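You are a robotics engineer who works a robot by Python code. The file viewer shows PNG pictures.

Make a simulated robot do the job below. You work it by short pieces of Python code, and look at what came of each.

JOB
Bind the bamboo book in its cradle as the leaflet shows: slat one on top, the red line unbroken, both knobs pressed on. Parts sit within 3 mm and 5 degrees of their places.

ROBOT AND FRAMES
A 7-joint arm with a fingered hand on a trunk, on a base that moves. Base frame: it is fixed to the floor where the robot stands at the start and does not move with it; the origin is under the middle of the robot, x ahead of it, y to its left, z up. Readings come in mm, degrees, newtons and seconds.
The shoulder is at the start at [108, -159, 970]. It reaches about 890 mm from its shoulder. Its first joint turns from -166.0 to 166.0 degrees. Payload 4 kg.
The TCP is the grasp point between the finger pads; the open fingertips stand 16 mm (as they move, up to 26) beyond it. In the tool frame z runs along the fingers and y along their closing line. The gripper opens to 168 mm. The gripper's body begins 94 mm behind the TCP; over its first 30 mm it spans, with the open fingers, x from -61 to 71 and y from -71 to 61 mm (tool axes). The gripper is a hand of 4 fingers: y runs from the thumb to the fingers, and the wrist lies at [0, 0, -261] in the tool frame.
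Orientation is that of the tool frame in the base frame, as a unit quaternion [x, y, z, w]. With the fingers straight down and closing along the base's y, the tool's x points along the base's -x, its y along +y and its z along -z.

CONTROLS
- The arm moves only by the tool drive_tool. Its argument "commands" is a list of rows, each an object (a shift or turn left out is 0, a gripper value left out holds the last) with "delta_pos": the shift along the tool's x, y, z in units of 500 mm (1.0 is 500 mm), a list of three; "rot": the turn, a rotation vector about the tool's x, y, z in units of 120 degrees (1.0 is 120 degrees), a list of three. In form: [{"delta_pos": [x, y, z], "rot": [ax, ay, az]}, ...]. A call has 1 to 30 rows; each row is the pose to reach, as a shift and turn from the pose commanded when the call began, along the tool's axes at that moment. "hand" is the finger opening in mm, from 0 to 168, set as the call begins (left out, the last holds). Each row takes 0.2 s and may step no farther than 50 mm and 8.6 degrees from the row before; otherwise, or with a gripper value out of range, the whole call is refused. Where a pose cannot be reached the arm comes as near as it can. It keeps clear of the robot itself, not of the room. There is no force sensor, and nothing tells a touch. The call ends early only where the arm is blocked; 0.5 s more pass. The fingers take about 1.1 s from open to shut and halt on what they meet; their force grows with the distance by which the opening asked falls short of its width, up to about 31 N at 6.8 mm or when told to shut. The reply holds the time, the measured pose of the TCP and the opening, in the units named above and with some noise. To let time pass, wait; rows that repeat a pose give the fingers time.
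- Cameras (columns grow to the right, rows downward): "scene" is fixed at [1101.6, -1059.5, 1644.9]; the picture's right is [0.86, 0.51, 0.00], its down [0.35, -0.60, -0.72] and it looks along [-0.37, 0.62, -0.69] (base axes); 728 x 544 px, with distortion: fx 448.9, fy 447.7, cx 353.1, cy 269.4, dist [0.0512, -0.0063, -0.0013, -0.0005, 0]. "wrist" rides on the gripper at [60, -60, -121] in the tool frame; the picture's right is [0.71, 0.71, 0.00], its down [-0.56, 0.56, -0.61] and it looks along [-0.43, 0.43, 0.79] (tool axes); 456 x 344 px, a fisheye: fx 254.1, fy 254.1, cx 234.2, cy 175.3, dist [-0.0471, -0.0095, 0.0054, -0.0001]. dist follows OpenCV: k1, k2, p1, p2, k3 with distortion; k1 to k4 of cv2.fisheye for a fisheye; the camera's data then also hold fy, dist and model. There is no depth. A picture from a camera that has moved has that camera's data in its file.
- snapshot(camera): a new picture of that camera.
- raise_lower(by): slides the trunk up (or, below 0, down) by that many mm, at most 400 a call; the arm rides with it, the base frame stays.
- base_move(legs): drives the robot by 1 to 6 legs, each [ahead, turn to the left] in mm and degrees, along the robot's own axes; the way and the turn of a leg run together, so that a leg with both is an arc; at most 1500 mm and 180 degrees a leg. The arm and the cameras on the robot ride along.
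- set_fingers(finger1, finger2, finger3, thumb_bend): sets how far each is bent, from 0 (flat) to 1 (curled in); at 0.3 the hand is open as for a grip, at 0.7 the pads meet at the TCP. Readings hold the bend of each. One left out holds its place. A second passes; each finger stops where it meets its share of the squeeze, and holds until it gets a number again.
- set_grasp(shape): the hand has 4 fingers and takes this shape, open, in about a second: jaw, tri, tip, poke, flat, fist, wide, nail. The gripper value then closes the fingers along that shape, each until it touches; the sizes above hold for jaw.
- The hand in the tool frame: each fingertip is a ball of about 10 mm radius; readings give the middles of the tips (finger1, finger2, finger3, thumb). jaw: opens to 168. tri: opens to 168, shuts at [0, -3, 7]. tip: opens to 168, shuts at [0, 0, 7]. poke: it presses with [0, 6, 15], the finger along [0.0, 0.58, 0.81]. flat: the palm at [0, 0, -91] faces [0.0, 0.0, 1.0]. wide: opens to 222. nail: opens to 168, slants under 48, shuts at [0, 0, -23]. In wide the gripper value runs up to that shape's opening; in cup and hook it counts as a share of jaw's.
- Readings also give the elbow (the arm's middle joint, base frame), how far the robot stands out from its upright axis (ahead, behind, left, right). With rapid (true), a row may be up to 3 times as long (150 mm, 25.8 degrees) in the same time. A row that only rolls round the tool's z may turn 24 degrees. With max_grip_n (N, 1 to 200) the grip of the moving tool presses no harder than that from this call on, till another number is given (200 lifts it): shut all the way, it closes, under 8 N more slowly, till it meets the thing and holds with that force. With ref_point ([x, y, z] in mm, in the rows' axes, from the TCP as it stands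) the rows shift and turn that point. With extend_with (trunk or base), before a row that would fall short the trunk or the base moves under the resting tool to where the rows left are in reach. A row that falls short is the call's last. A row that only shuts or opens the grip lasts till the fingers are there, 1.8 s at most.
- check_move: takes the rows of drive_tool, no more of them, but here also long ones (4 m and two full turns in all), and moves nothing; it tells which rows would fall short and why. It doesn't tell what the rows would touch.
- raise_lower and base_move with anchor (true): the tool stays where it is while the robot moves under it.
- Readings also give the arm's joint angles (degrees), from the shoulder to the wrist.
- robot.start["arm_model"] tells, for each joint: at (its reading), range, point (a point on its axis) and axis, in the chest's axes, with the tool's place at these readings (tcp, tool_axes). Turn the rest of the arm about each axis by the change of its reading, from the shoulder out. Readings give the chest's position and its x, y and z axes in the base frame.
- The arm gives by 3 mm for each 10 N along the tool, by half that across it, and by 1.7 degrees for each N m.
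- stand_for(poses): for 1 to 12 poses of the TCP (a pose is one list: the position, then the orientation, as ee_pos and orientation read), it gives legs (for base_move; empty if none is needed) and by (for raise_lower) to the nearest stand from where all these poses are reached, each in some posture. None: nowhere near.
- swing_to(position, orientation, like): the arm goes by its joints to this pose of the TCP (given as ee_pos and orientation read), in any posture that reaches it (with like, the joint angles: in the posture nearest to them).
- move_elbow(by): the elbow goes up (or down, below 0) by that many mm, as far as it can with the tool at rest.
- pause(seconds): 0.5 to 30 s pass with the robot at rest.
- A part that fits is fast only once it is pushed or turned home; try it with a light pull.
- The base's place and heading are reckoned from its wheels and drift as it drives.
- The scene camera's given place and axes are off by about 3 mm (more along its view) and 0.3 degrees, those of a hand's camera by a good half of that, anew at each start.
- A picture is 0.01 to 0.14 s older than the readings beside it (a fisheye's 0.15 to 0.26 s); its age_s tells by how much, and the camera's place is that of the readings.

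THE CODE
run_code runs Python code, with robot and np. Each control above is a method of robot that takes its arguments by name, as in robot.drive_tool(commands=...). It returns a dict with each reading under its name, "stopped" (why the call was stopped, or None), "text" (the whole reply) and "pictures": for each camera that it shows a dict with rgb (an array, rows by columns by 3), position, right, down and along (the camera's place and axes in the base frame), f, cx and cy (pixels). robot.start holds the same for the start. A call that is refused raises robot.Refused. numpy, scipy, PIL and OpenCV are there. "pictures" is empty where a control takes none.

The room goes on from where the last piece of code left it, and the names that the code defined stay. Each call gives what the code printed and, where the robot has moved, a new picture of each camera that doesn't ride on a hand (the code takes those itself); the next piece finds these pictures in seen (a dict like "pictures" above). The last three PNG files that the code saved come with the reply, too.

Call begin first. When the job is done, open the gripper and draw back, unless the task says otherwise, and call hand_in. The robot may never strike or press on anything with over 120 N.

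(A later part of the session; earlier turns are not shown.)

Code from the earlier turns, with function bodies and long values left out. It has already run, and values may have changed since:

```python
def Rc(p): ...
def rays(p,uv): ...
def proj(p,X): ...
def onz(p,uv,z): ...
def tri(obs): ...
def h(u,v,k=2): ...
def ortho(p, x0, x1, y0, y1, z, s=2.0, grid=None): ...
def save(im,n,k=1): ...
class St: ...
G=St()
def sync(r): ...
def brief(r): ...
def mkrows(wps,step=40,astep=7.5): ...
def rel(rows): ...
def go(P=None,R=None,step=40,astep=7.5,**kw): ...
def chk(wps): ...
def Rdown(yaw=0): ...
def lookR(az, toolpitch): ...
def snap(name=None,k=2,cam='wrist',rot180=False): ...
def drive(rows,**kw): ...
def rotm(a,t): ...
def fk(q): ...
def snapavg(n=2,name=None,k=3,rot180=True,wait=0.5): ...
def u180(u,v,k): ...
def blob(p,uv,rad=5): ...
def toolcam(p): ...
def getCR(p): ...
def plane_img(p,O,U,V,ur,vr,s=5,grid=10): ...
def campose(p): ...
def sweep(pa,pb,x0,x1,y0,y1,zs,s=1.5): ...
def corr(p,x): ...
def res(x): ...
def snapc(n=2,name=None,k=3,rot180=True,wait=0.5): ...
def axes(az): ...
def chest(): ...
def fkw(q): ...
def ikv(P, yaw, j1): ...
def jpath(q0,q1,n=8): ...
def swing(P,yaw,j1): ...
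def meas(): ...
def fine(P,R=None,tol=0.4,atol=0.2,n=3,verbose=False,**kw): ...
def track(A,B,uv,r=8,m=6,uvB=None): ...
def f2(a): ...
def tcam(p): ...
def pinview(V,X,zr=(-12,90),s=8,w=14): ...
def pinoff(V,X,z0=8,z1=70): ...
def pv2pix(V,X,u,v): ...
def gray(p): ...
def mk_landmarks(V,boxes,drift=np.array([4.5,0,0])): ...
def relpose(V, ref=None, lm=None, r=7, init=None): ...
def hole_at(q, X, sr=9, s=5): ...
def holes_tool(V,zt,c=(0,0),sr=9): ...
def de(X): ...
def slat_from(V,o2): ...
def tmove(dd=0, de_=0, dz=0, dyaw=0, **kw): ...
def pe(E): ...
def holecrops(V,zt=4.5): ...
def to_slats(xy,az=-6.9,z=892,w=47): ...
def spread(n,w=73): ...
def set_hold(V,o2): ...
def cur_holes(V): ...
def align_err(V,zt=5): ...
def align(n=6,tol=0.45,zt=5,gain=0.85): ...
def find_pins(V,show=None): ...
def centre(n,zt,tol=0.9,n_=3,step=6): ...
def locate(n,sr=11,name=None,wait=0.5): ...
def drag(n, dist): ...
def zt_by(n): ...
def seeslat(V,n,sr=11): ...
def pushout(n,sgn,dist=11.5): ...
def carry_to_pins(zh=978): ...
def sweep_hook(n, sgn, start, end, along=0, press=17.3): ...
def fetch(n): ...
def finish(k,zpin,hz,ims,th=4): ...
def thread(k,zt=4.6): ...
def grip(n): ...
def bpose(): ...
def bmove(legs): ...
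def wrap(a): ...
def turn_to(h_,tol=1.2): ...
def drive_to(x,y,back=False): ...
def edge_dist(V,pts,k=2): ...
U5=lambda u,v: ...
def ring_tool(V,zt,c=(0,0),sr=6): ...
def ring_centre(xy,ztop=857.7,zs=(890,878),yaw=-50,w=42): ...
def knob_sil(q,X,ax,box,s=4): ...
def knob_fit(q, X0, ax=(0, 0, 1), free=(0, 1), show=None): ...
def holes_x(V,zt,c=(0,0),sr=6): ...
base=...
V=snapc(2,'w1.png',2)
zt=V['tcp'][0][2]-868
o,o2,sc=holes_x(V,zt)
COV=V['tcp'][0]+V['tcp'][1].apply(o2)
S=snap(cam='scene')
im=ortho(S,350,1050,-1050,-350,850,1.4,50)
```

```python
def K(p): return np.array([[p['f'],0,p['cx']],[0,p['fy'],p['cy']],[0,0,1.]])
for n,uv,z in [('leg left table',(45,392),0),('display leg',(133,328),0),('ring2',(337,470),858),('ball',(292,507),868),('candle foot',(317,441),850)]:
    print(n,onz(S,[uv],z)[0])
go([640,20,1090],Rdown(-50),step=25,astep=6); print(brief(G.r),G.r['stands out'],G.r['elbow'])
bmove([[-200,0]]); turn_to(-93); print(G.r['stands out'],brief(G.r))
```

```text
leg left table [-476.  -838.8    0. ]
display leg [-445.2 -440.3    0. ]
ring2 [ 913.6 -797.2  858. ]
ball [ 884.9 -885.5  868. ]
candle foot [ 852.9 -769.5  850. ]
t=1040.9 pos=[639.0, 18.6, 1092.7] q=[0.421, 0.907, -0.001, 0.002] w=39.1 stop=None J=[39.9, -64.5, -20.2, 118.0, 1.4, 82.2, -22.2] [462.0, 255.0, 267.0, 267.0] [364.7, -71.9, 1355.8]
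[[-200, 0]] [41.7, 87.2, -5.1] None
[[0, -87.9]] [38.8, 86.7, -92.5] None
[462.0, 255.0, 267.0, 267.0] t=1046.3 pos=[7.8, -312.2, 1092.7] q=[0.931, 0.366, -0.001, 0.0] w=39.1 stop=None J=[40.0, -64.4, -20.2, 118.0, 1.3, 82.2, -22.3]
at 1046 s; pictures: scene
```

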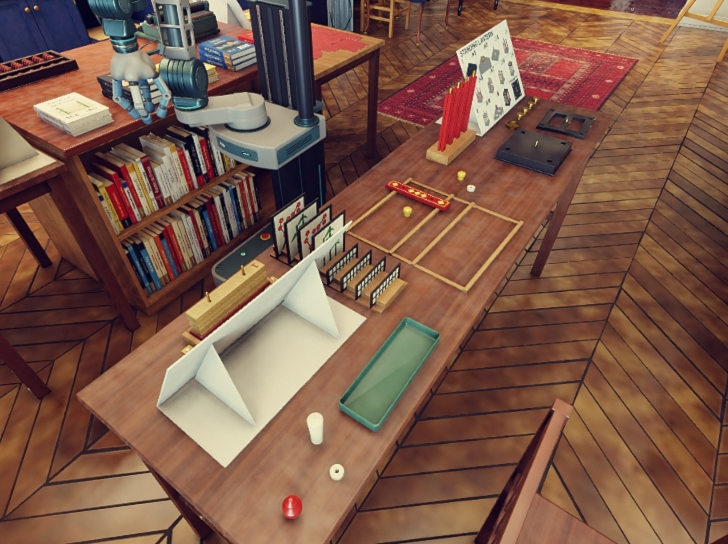

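```python
bmove([[800,0]]); b=bpose()
V=snapc(1,'w1.png',2)
P0=G.P.copy(); R0=G.R
go(P0+[30,-60,20],lookR(-55,22),step=25,astep=6,hand=130); V1=snapc(1,'w2.png',2); print(brief(G.r))
save(np.hstack([ortho(Vx,-800,1600,-2300,-700,0,0.35,200) for Vx in (V,V1)]),'o.png')
```

```text
[[800, 0]] [6.2, -723.4, -92.6] None
t=1053.5 pos=[2.0, -1184.7, 1113.2] q=[0.753, 0.629, -0.016, 0.191] w=129.8 stop=None J=[47.7, -63.8, -21.4, 119.0, -16.6, 60.8, -50.5]
at 1053 s; pictures: scene, w1.png, w2.png, o.png
```

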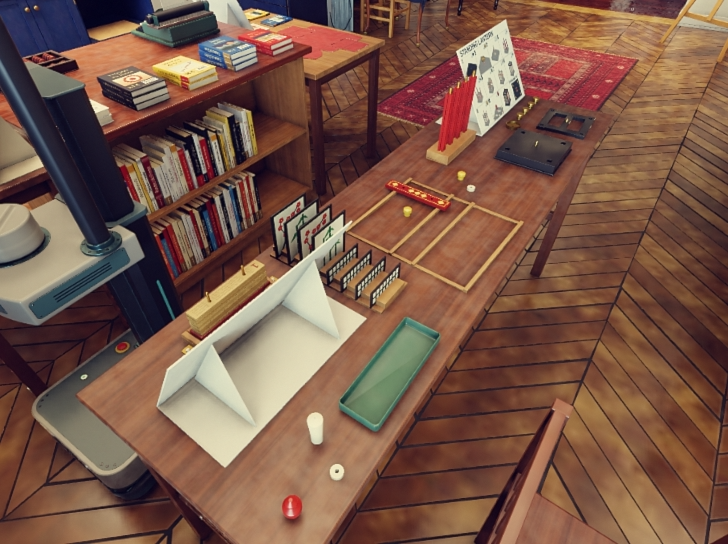

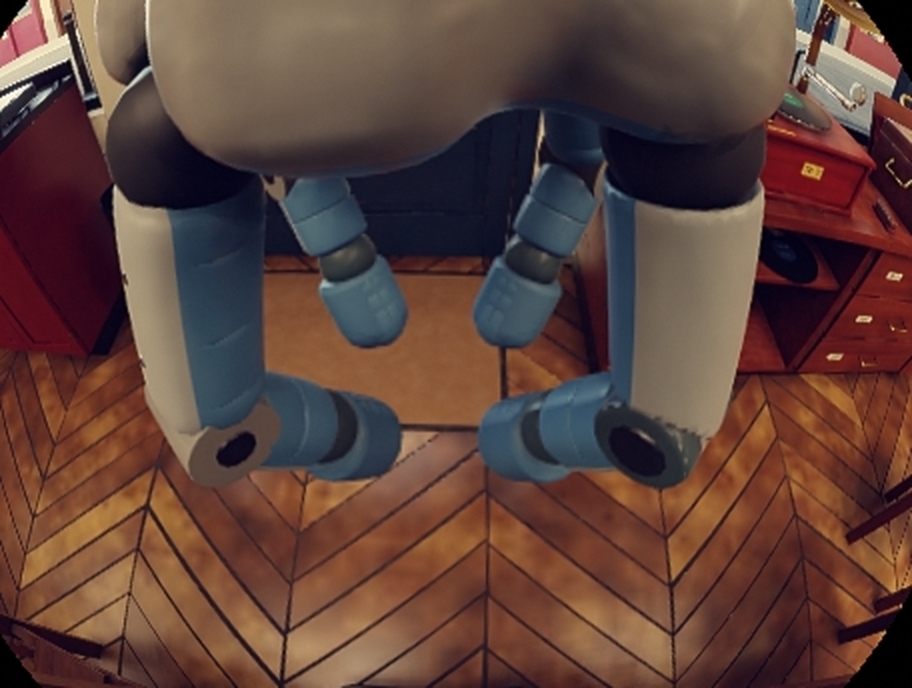

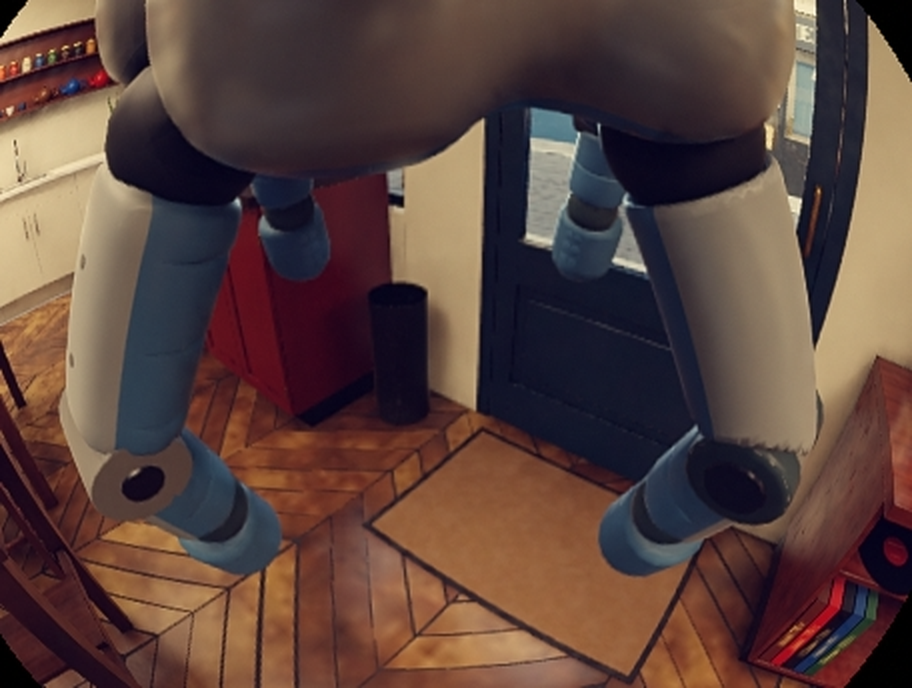

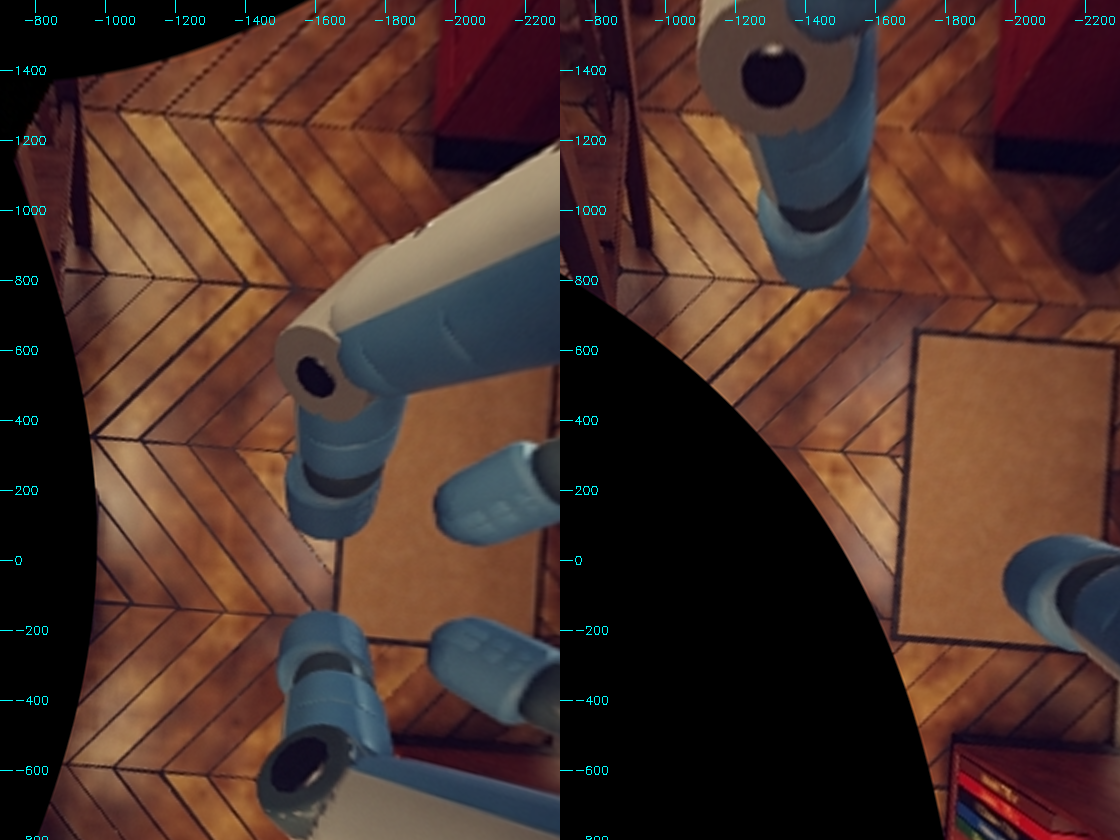

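```python
go(P0,R0,step=25,astep=6,hand=40)
bmove([[600,0]]); turn_to(0); b=bpose(); bmove([[float(690-b[0]),0]]); turn_to(62); print(brief(G.r))
V=snapc(2,'w1.png',2); save(ortho(V,650,1050,-1100,-650,850,2,20),'o.png')
```

```text
[[600, 0]] [-27.0, -1333.3, -93.0] None
[[0, 93.0]] [-27.5, -1331.5, -0.9] None
[[717.5, 0]] [701.8, -1346.1, -1.2] None
[[0, 63.19999999999999]] [700.5, -1342.7, 60.2] None
[[0, 1.8000000000000114]] [699.1, -1344.0, 62.1] None
t=1070.8 pos=[901.6, -996.2, 1091.5] q=[-0.154, 0.988, -0.002, 0.003] w=40.4 stop=None J=[38.4, -62.9, -21.0, 118.9, 3.0, 82.3, -24.0]
at 1071 s; pictures: scene, w1.png, o.png
```

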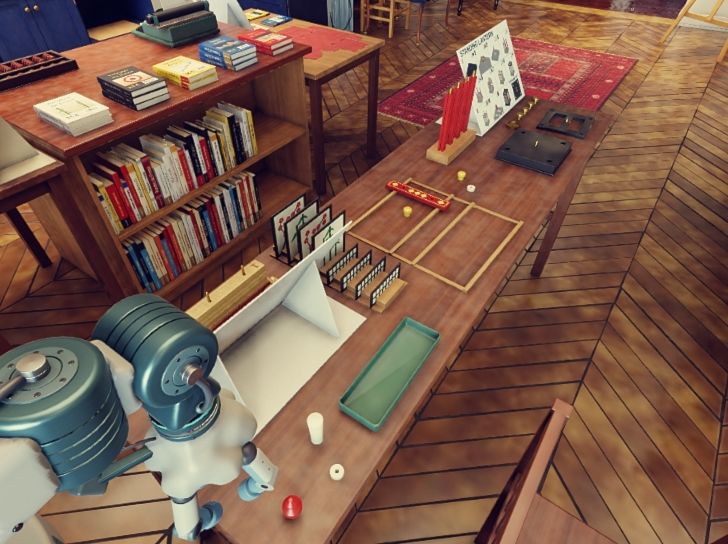

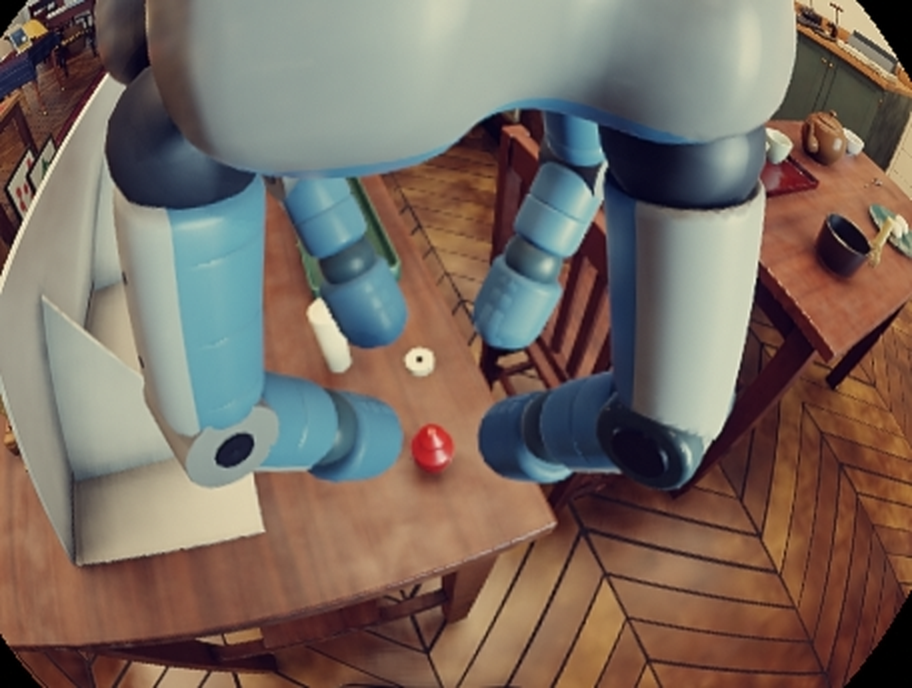

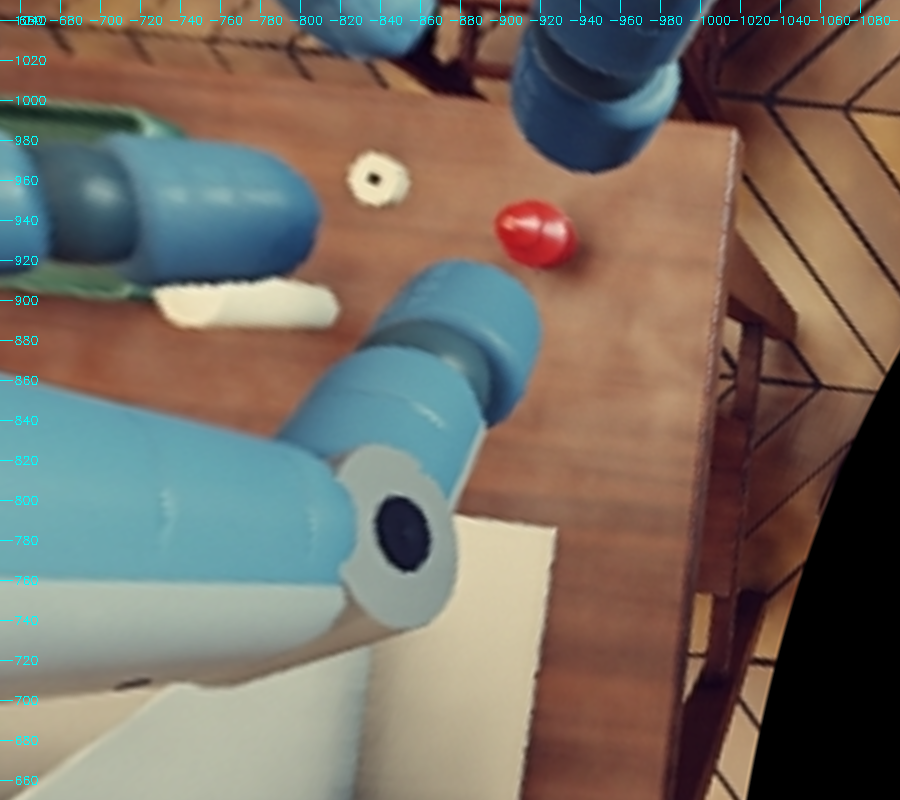

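```python
drive(mkrows([([940,-900,1050],Rdown(19)),([959,-841,990],None)],25,6)); print(brief(G.r),G.r['elbow'])
G.r=robot.set_grasp(shape='nail'); go(hand=36,max_grip_n=20); G.r=robot.pause(seconds=0.5)
go([959,-841,950],step=15); V=snapc(2,'w1.png',2); zt=V['tcp'][0][2]-858; X,cc,dia=ring_tool(V,zt,sr=12); print(X,cc,dia,brief(G.r))
save(plane_img(tcam(V),[0,0,zt+8],[1,0,0],[0,-1,0],(-150,150),(-130,130),3,10),'o.png')
```

```text
t=1073.6 pos=[957.1, -840.3, 988.4] q=[-0.163, 0.987, -0.001, -0.002] w=40.4 stop=None J=[31.9, -46.5, 15.0, 100.9, -0.1, 64.4, -31.7] [897.9, -1104.1, 1342.2]
[-1.9 -0.8 91.9] 0.939552903175354 5.8619046 t=1078.9 pos=[957.3, -839.9, 950.7] q=[-0.163, 0.987, 0.0, -0.001] w=36.3 stop=None J=[32.3, -47.2, 18.2, 104.6, -0.1, 57.4, -31.5]
at 1079 s; pictures: scene, w1.png, o.png
```

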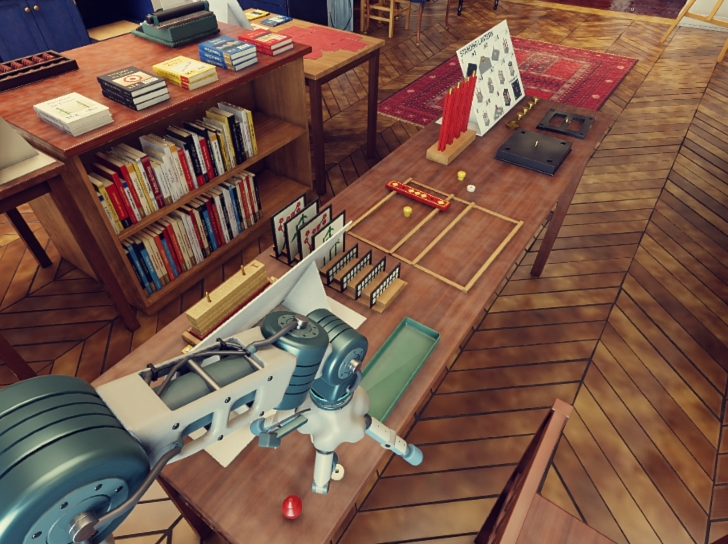

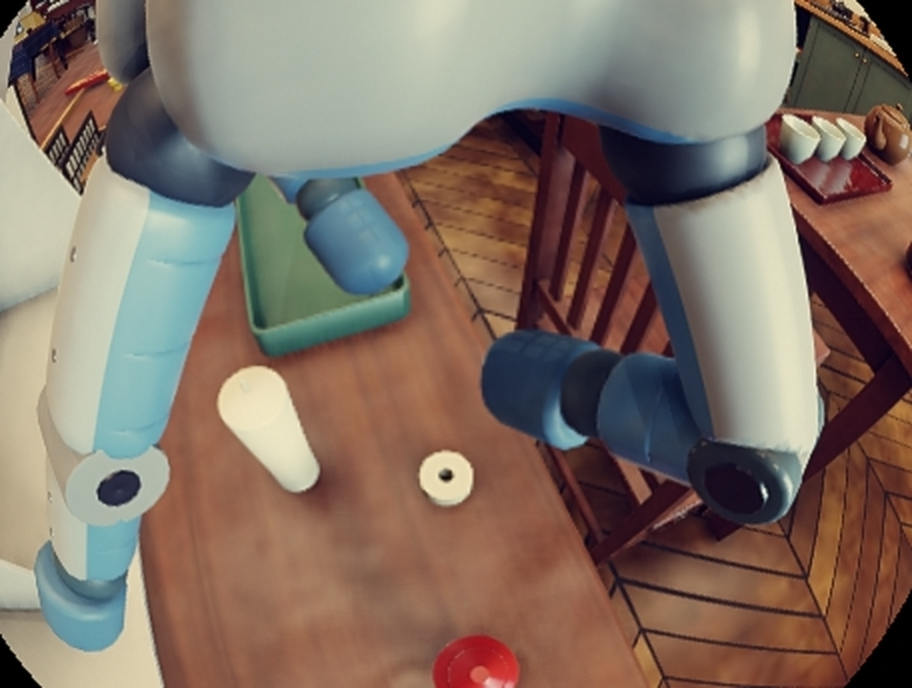

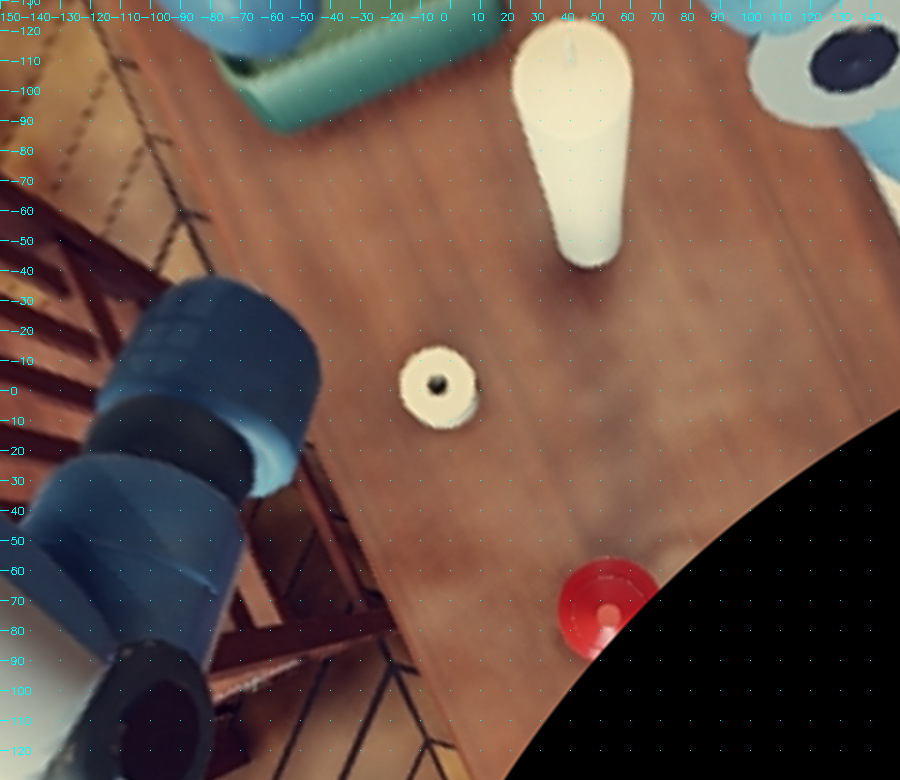

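```python
P=(G.P+G.R.apply(X))[:2]
P,V=ring_centre(P,858,zs=(905,872,853),yaw=19,w=36); off=V['tcp'][0][2]-G.P[2]; print(P,off,V['ee'][0][2]-G.P[2])
save(V['rgb'][::-1,::-1].copy(),'w1.png',2)
go([*P,846-off],step=3,max_grip_n=5); V=snapc(2); print(V['tcp'][0]-G.P,V['ee'][0]-G.P,G.r['fingertips'],ring_tool(V,V['tcp'][0][2]-858))
go([*P,843-off],step=2); V=snapc(2,'w2.png',2); print(V['tcp'][0]-G.P,V['ee'][0]-G.P,G.r['fingertips'],ring_tool(V,V['tcp'][0][2]-858),ring_tool(V,-14.5))
```

```text
905 [[1.69, 0.68, 46.04]] 0.96 6.27 [0.28, -0.83, -0.96] [-0.08, -0.09, -1.0]
872 [[0.26, -0.85, 14.18]] 0.96 6.27 [0.88, -0.57, 0.18] [0.03, -0.01, 0.9]
853 [[-0.81, 1.41, -6.63]] 0.98 6.54 [-0.32, -1.63, -1.63] [-1.01, -0.88, -0.8]
[ 959.5 -841.7] -1.6316814674922853 -0.7999999999999545
[-0.4  0.5 -0.1] [-0.7  0.2  0.9] [[124.1, -0.2, -12.2], [0.3, 26.8, -22.9], [-123.5, -0.1, -13.6], [0.2, -28.5, -22.6]] (array([ -1.3,   0.7, -10.4]), 0.9675286412239075, np.float32(6.7586074))
[-0.3 -0.  -0.4] [-0.1  0.4 -1.3] [[124.3, 0.3, -12.7], [0.3, 26.8, -22.9], [-123.5, -0.1, -13.6], [0.2, -28.5, -22.6]] (array([ -0.6,   1.2, -13.7]), 0.967430055141449, np.float32(6.756476)) (array([ -0.2,   0.8, -14.5]), 0.9661223888397217, np.float32(6.704656))
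at 1087 s; pictures: scene, w1.png, w2.png
```

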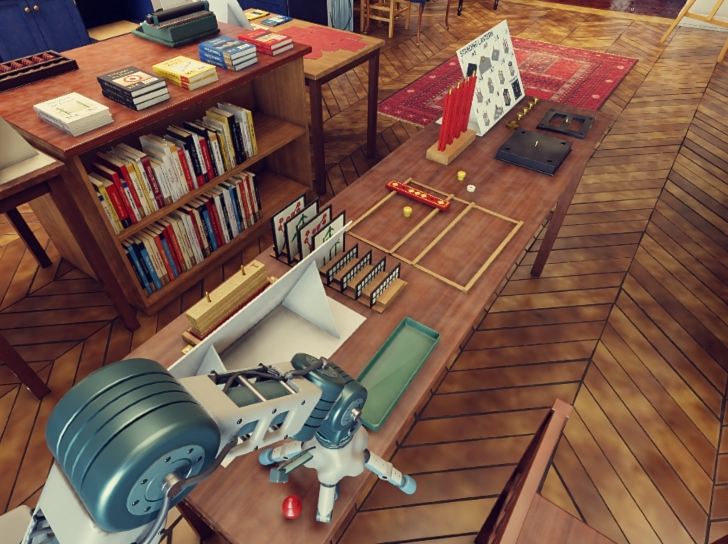

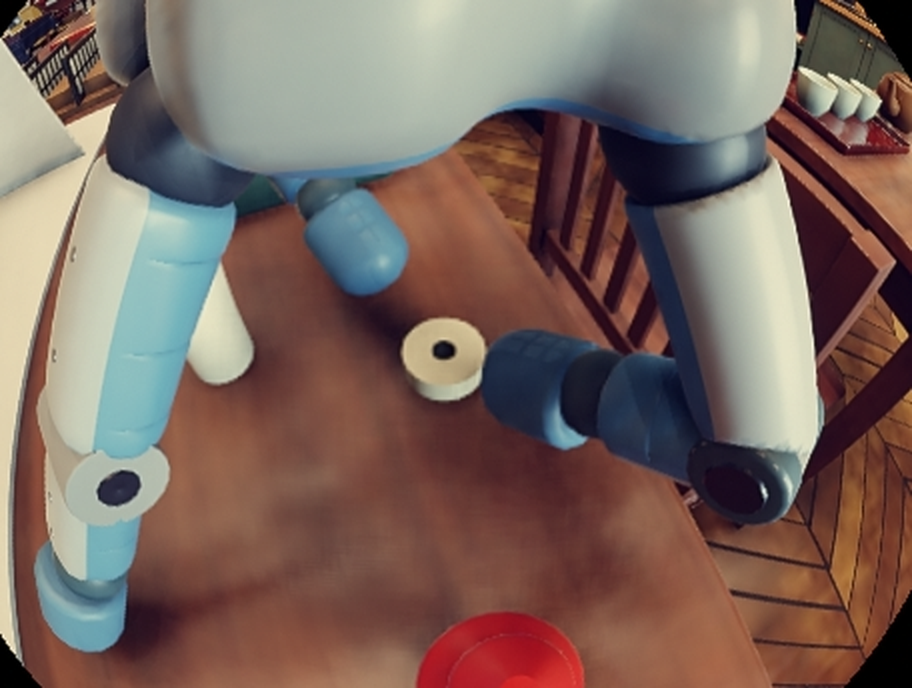

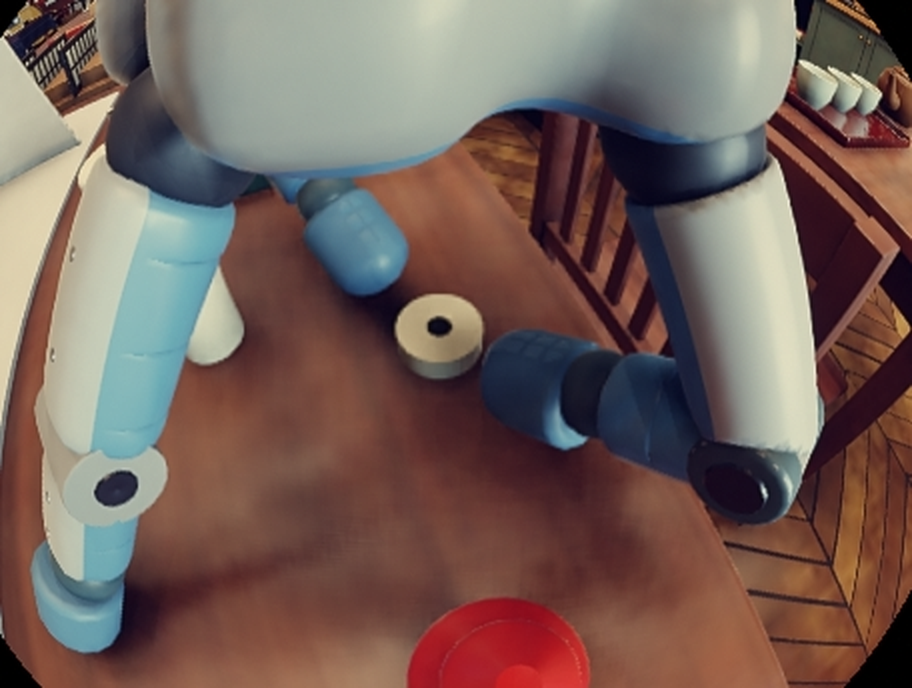

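```python
go(G.P+[0,0,-1.6],step=2); go(hand=0,max_grip_n=5); G.r=robot.pause(seconds=1); print(brief(G.r),G.r['fingertips'])
for i in range(2):
    r=robot.set_fingers(finger1=0,finger3=0); G.r=r; print(r['t'],r['fingertips'],r['bend'])
V0=snapc(1,'w1.png',2); print(V0['tcp'][0])
go(G.P+[0,0,12],step=6)
for i in range(3):
    V=snapc(1,'w2.png',2,wait=2); print(V['tcp'][0],G.r['fingertips'],f2(track(V0,V,u180(425,330,2),9)))
Vr0=V
```

```text
t=1089.7 pos=[957.7, -841.5, 844.5] q=[-0.163, 0.987, -0.002, -0.007] w=12.6 stop=None J=[32.4, -46.6, 31.4, 109.1, -0.9, 40.1, -31.7] [[121.4, 0.1, -10.5], [0.1, 16.9, -23.4], [-106.8, 0.3, -0.2], [-0.3, -15.6, -22.9]]
1090.6 [[126.2, 0.2, -13.9], [0.1, 16.9, -23.4], [-109.4, 0.6, 0.5], [-0.3, -15.6, -22.9]] [0.02, 0.74, 0.18, 0.54]
1091.5 [[126.8, 0.4, -15.8], [0.1, 16.9, -23.4], [-114.4, 0.4, -6.5], [0.1, -15.3, -23.4]] [0.0, 0.74, 0.13, 0.54]
[ 959.2 -841.6  843.3]
[ 959.3 -841.8  855. ] [[126.8, 0.4, -15.8], [0.1, 16.9, -23.4], [-117.0, -0.1, -7.5], [0.1, -15.3, -23.4]] [-0.03, 0.24]
[ 959.3 -841.8  855. ] [[126.8, 0.4, -15.8], [0.1, 16.9, -23.4], [-117.0, -0.1, -7.5], [0.1, -15.3, -23.4]] [-0.02, 0.23]
[ 959.3 -841.8  855. ] [[126.8, 0.4, -15.8], [0.1, 16.9, -23.4], [-117.0, -0.1, -7.5], [0.1, -15.3, -23.4]] [-0.03, 0.24]
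at 1099 s; pictures: scene, w1.png, w2.png
```

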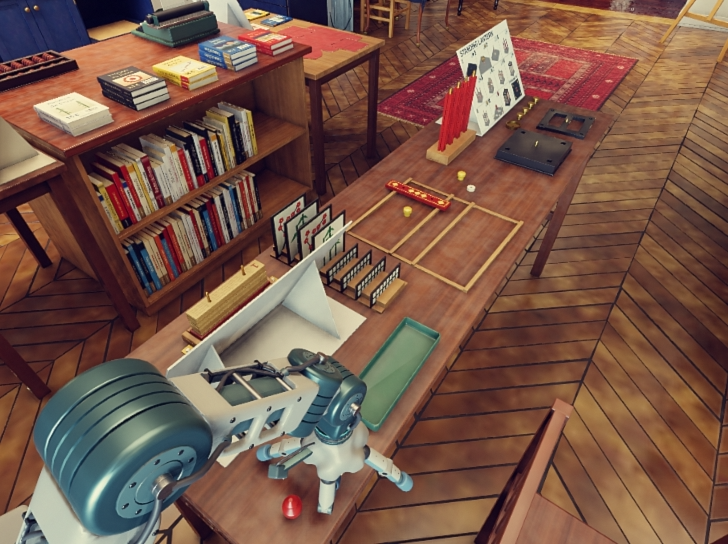

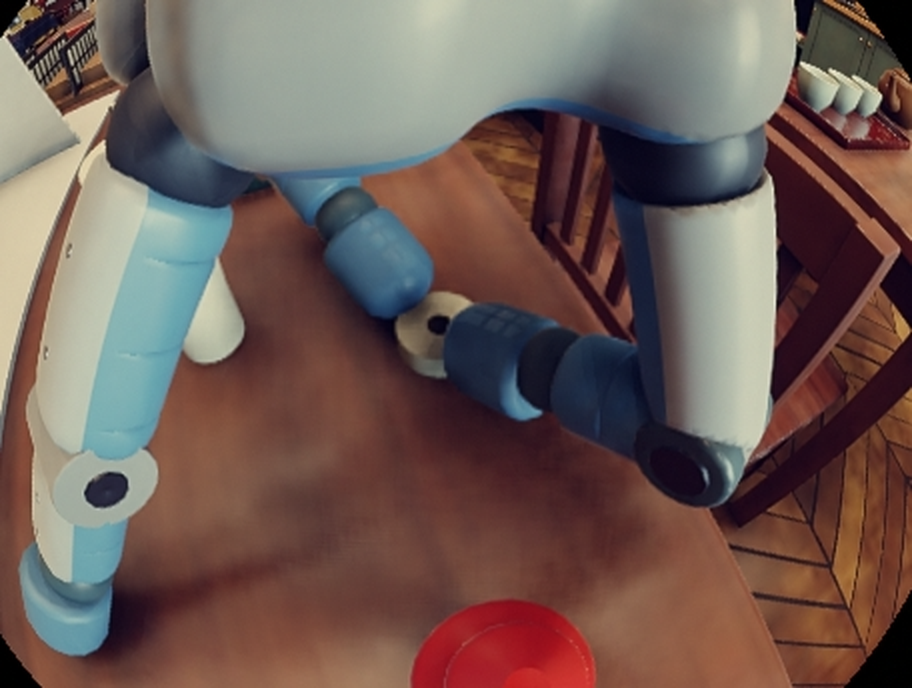

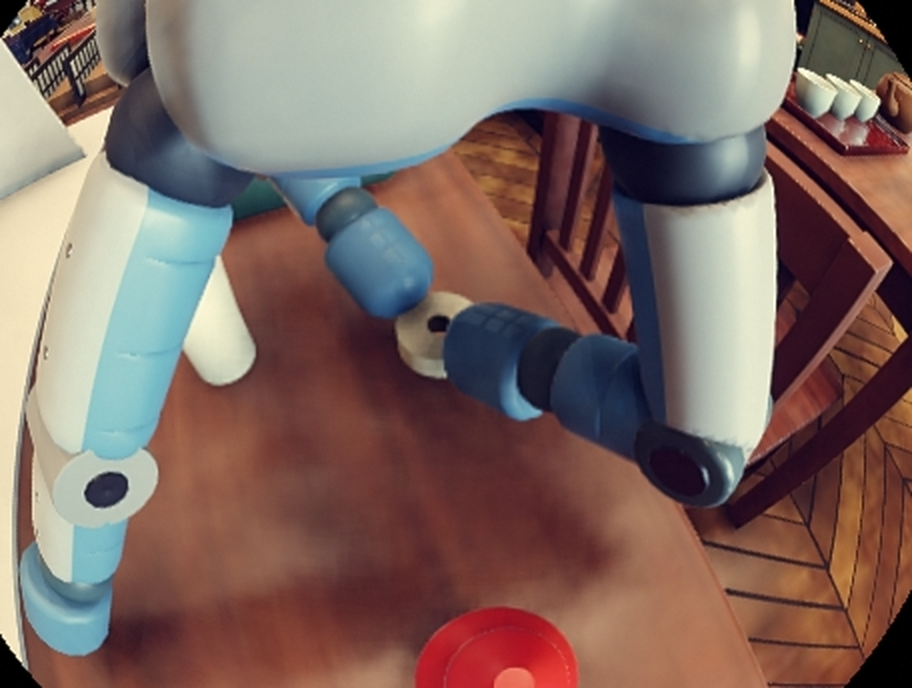

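```python
go([*G.P[:2],900],step=8); go([*G.P[:2],990],step=15)
for i in range(3): G.r=robot.set_fingers(finger3=0)
V=snapc(1,wait=5); print(G.r['fingertips'],f2(track(Vr0,V,u180(425,330,2),9)))
drive(mkrows([([940,-900,1050],None),([901,-996,1090],None)],18,6)); V=snapc(1,'w1.png',2); print(brief(G.r),G.r['stands out'],f2(track(Vr0,V,u180(425,330,2),9)))
```

```text
[[128.0, -0.4, -16.6], [0.1, 16.9, -23.4], [-125.4, -0.3, -13.4], [0.1, -15.3, -23.4]] [-0.0, 0.06]
t=1113.2 pos=[899.0, -994.6, 1089.7] q=[-0.162, 0.987, -0.001, -0.001] w=114.1 stop=None J=[36.7, -59.4, -21.9, 119.7, -0.3, 82.3, -23.4] [506.0, 264.0, 267.0, 267.0] [-0.46, -0.04]
at 1113 s; pictures: scene, w1.png
```

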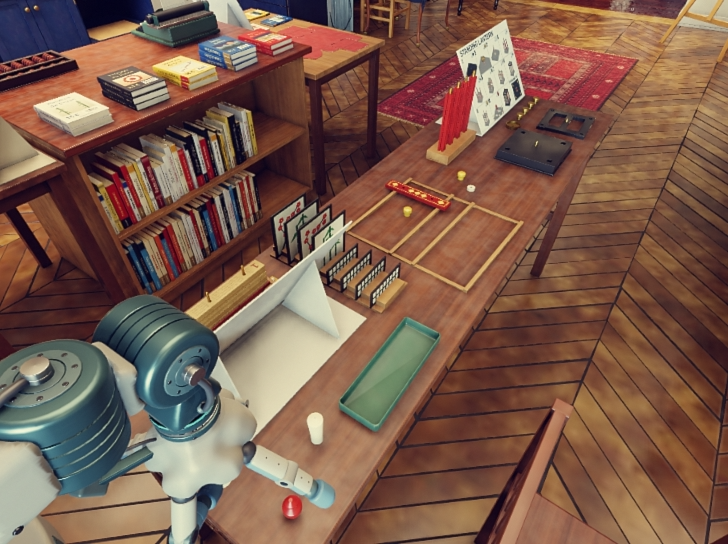

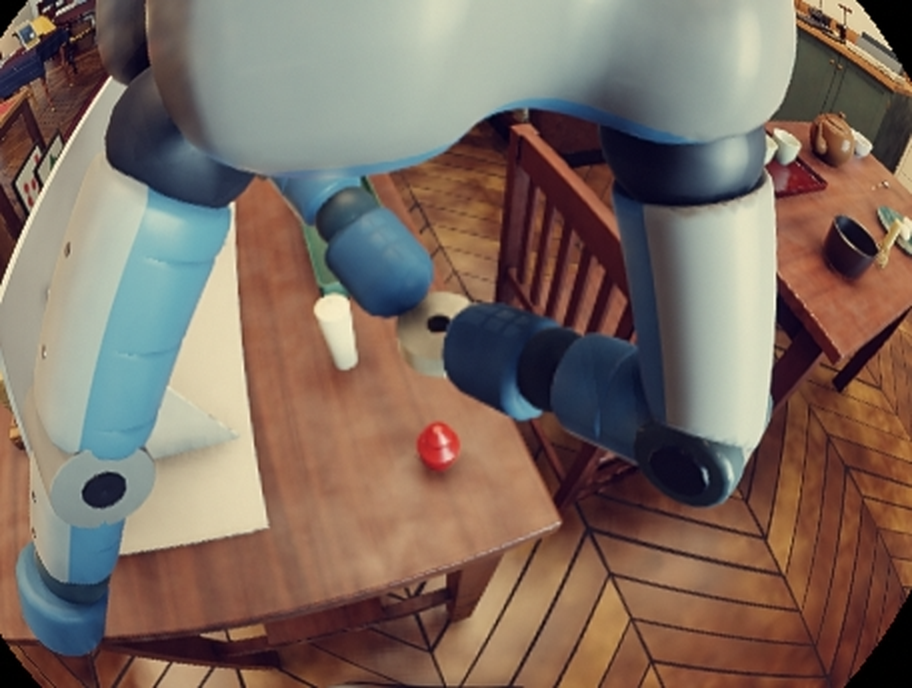

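```python
def rchk(n=''):
    V=snapc(1); print(n,G.r['fingertips'][1],G.r['fingertips'][3],f2(track(Vr0,V,u180(425,330,2),9))); return V
turn_to(-1); rchk()
b=bpose(); bmove([[float(-20-b[0]),0]]); rchk()
turn_to(-92.7); V=rchk(); save(V['rgb'][::-1,::-1].copy(),'w1.png',2)
bmove([[-600,0]]); V=rchk(); save(V['rgb'][::-1,::-1].copy(),'w2.png',2)
```

```text
[[0, -63.099999999999994]] [697.4, -1347.0, 1.1] None
[[0, -2.0999999999999943]] [703.4, -1342.3, -1.0] None
 [0.1, 16.9, -23.4] [0.1, -15.3, -23.4] [-0.38, 0.57]
[[-723.4, 0]] [-32.8, -1321.7, -2.3] None
 [0.1, 16.9, -23.4] [0.1, -15.3, -23.4] [-0.62, 0.5]
[[0, -90.5]] [-34.8, -1321.9, -92.8] None
 [0.1, 16.9, -23.4] [0.1, -15.3, -23.4] [-0.06, 0.86]
[[-600, 0]] [4.1, -698.3, -92.7] None
 [0.1, 16.9, -23.4] [0.1, -15.3, -23.4] [-0.05, 0.99]
at 1131 s; pictures: scene, w1.png, w2.png
```

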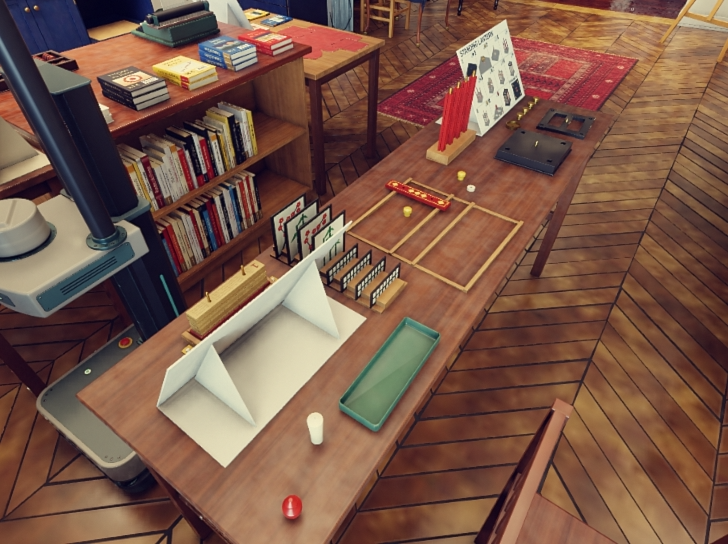

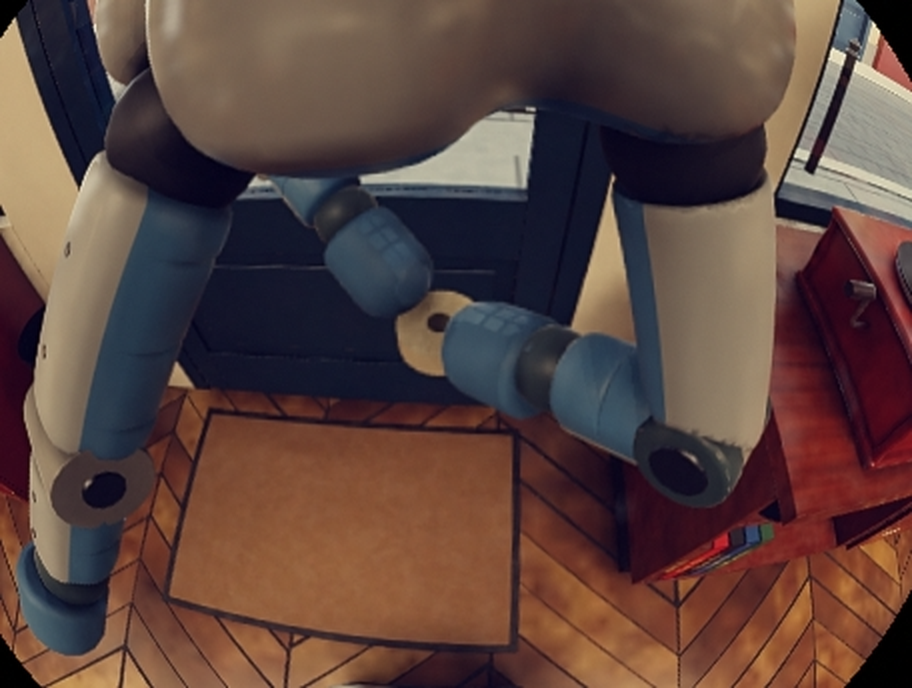

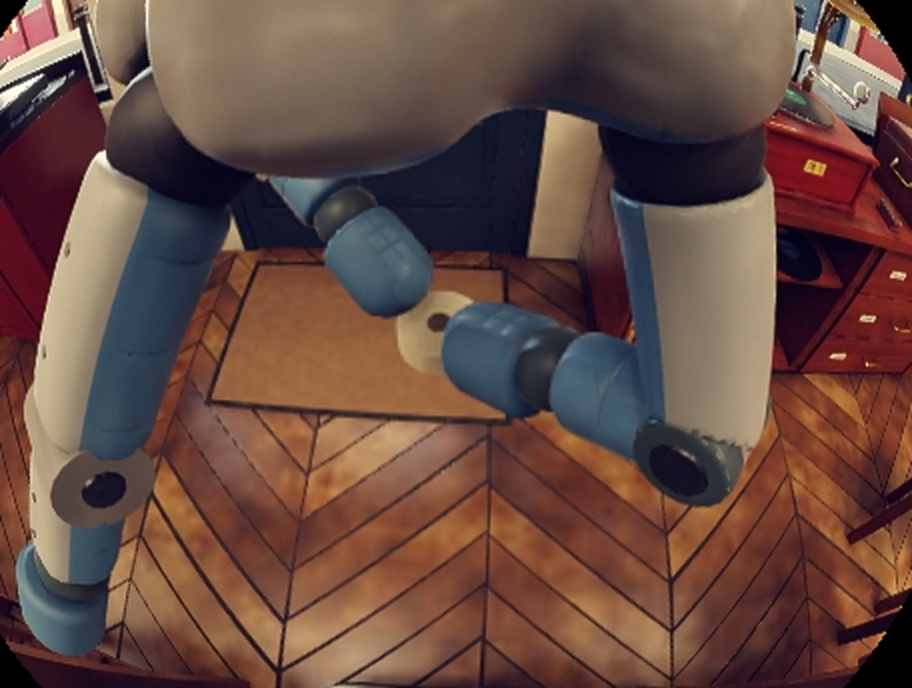

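```python
b=bpose(); bmove([[float(-(-108-b[1])/np.sin(np.radians(92.7))+12),0]]); turn_to(-6); V=rchk(); print(brief(G.r))
save(V['rgb'][::-1,::-1].copy(),'w1.png',2); save(ortho(V,380,900,-400,200,850,1.4,50),'o.png')
```

```text
[[-579.1562573626865, 0]] [25.6, -96.0, -92.4] None
[[0, 86.39999999999998]] [28.8, -92.0, -9.1] None
[[0, 3.0999999999999943]] [29.4, -93.5, -5.9] None
 [0.1, 16.9, -23.4] [0.1, -15.3, -23.4] [-0.29, 1.41]
t=1139.4 pos=[426.6, -147.3, 1087.7] q=[0.42, 0.908, 0.0, -0.001] w=114.1 stop=None J=[36.6, -59.4, -21.8, 119.9, -0.4, 82.1, -23.4]
at 1139 s; pictures: scene, w1.png, o.png
```

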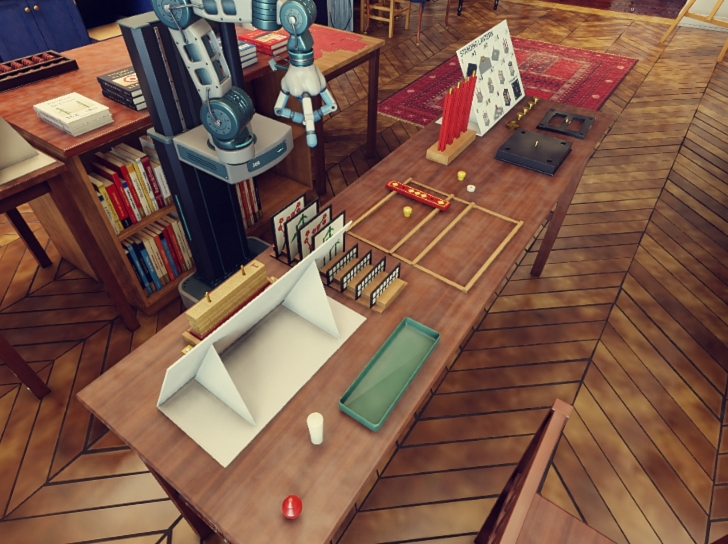

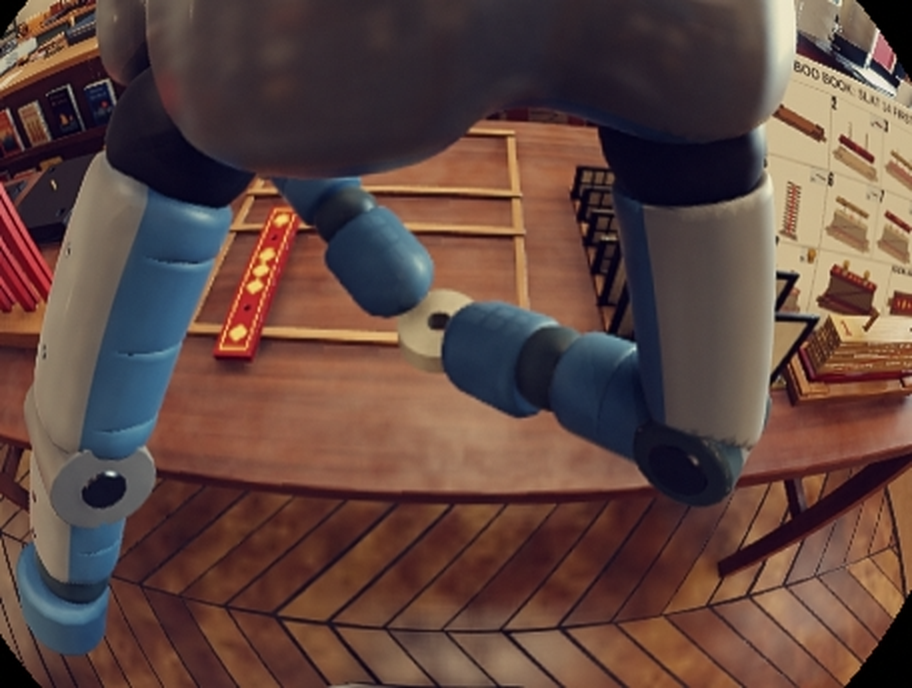

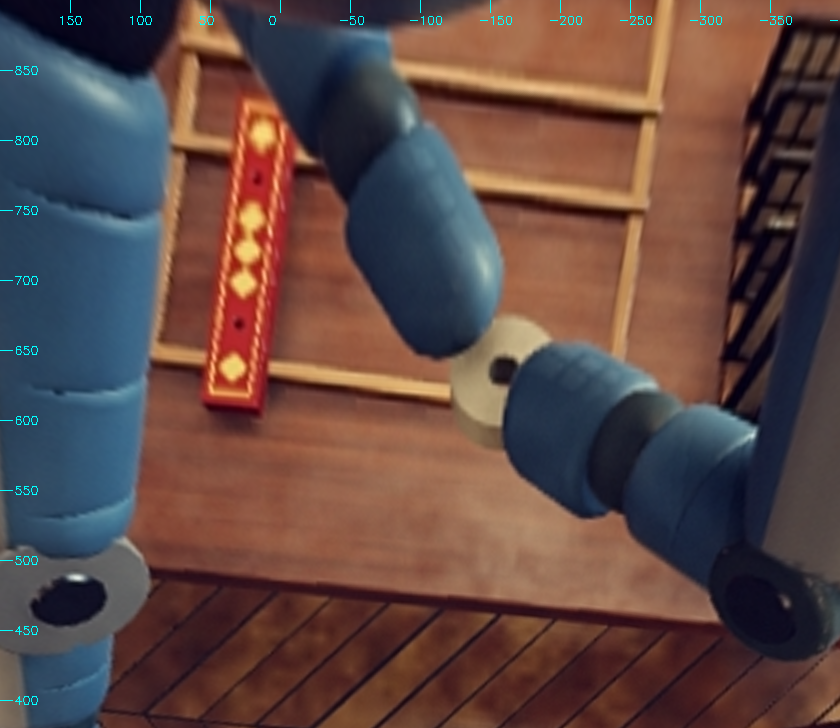

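```python
dist=edge_dist(V,[(200,478),(300,489),(450,494),(600,490),(790,462)])
bmove([[float((dist-243)/1.03),0]]); V=rchk(); print(brief(G.r))
save(V['rgb'][::-1,::-1].copy(),'w1.png',2); save(ortho(V,440,1050,-400,250,850,1.3,50),'o.png')
```

```text
[[ 487.7   47.5]
 [ 479.   -41.1]
 [ 469.7 -155.5]
 [ 459.  -270.7]
 [ 447.  -467.4]] normal az -4.538200407433248 dist 444.3476459255245
[[195.48315138400434, 0]] [226.9, -110.2, -6.2] None
 [0.1, 16.9, -23.4] [0.1, -15.3, -23.4] [-0.08, 1.4]
t=1141.6 pos=[625.7, -166.5, 1089.7] q=[0.419, 0.908, 0.0, -0.001] w=114.1 stop=None J=[36.6, -59.4, -21.8, 119.9, -0.4, 82.1, -23.4]
at 1142 s; pictures: scene, w1.png, o.png
```

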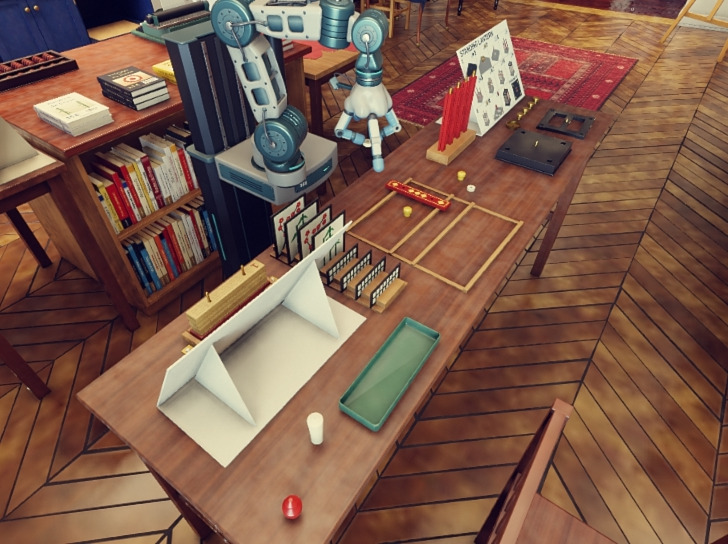

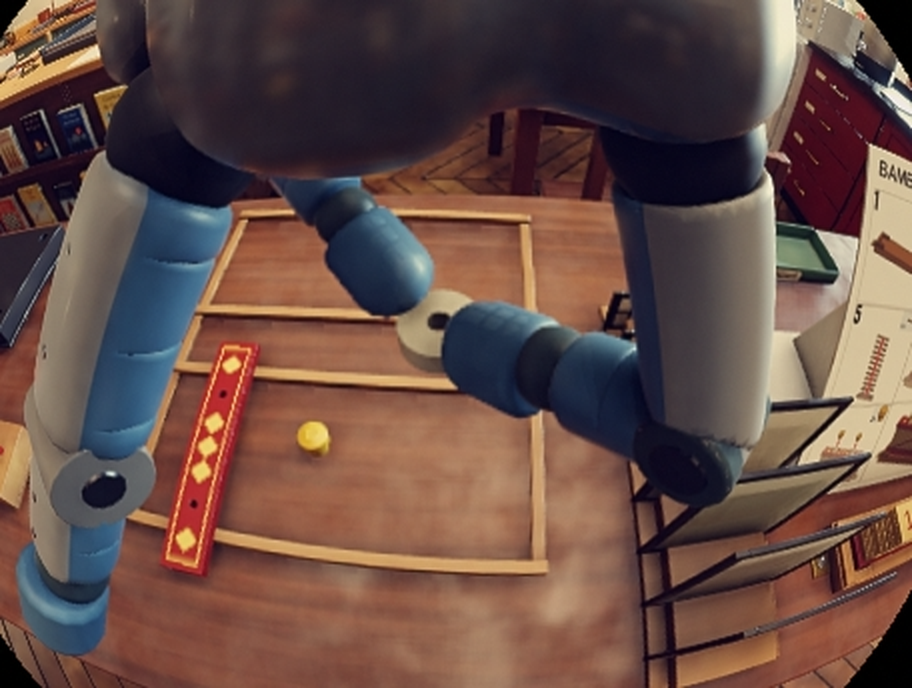

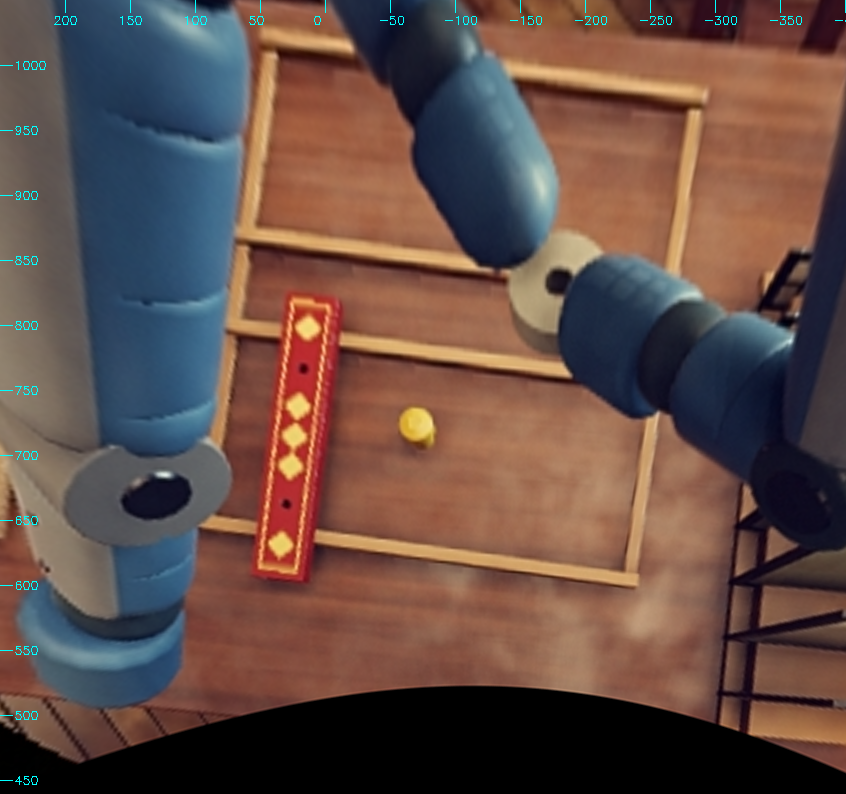

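```python
drive(mkrows([([660,-140,1020],Rdown(-30)),([678,-155,950],Rdown(-7)),([678,-158,880],None)],18,5)); V=snapc(2,'w1.png',2); print(brief(G.r),G.r['fingertips'],V['tcp'][0]-G.P)
save(plane_img(tcam(V),[0,0,V['tcp'][0][2]-858],[1,0,0],[0,-1,0],(-170,150),(-130,130),3,10),'o.png')
```

```text
t=1145.3 pos=[678.0, -157.4, 877.3] q=[0.059, 0.998, 0.0, -0.002] w=114.4 stop=None J=[37.9, -59.5, 10.4, 133.7, -0.2, 36.0, -67.5] [[128.0, -0.4, -16.6], [0.1, 16.9, -23.4], [-125.4, -0.3, -13.4], [0.1, -15.3, -23.4]] [-0.  -0.7 -3.7]
at 1145 s; pictures: scene, w1.png, o.png
```

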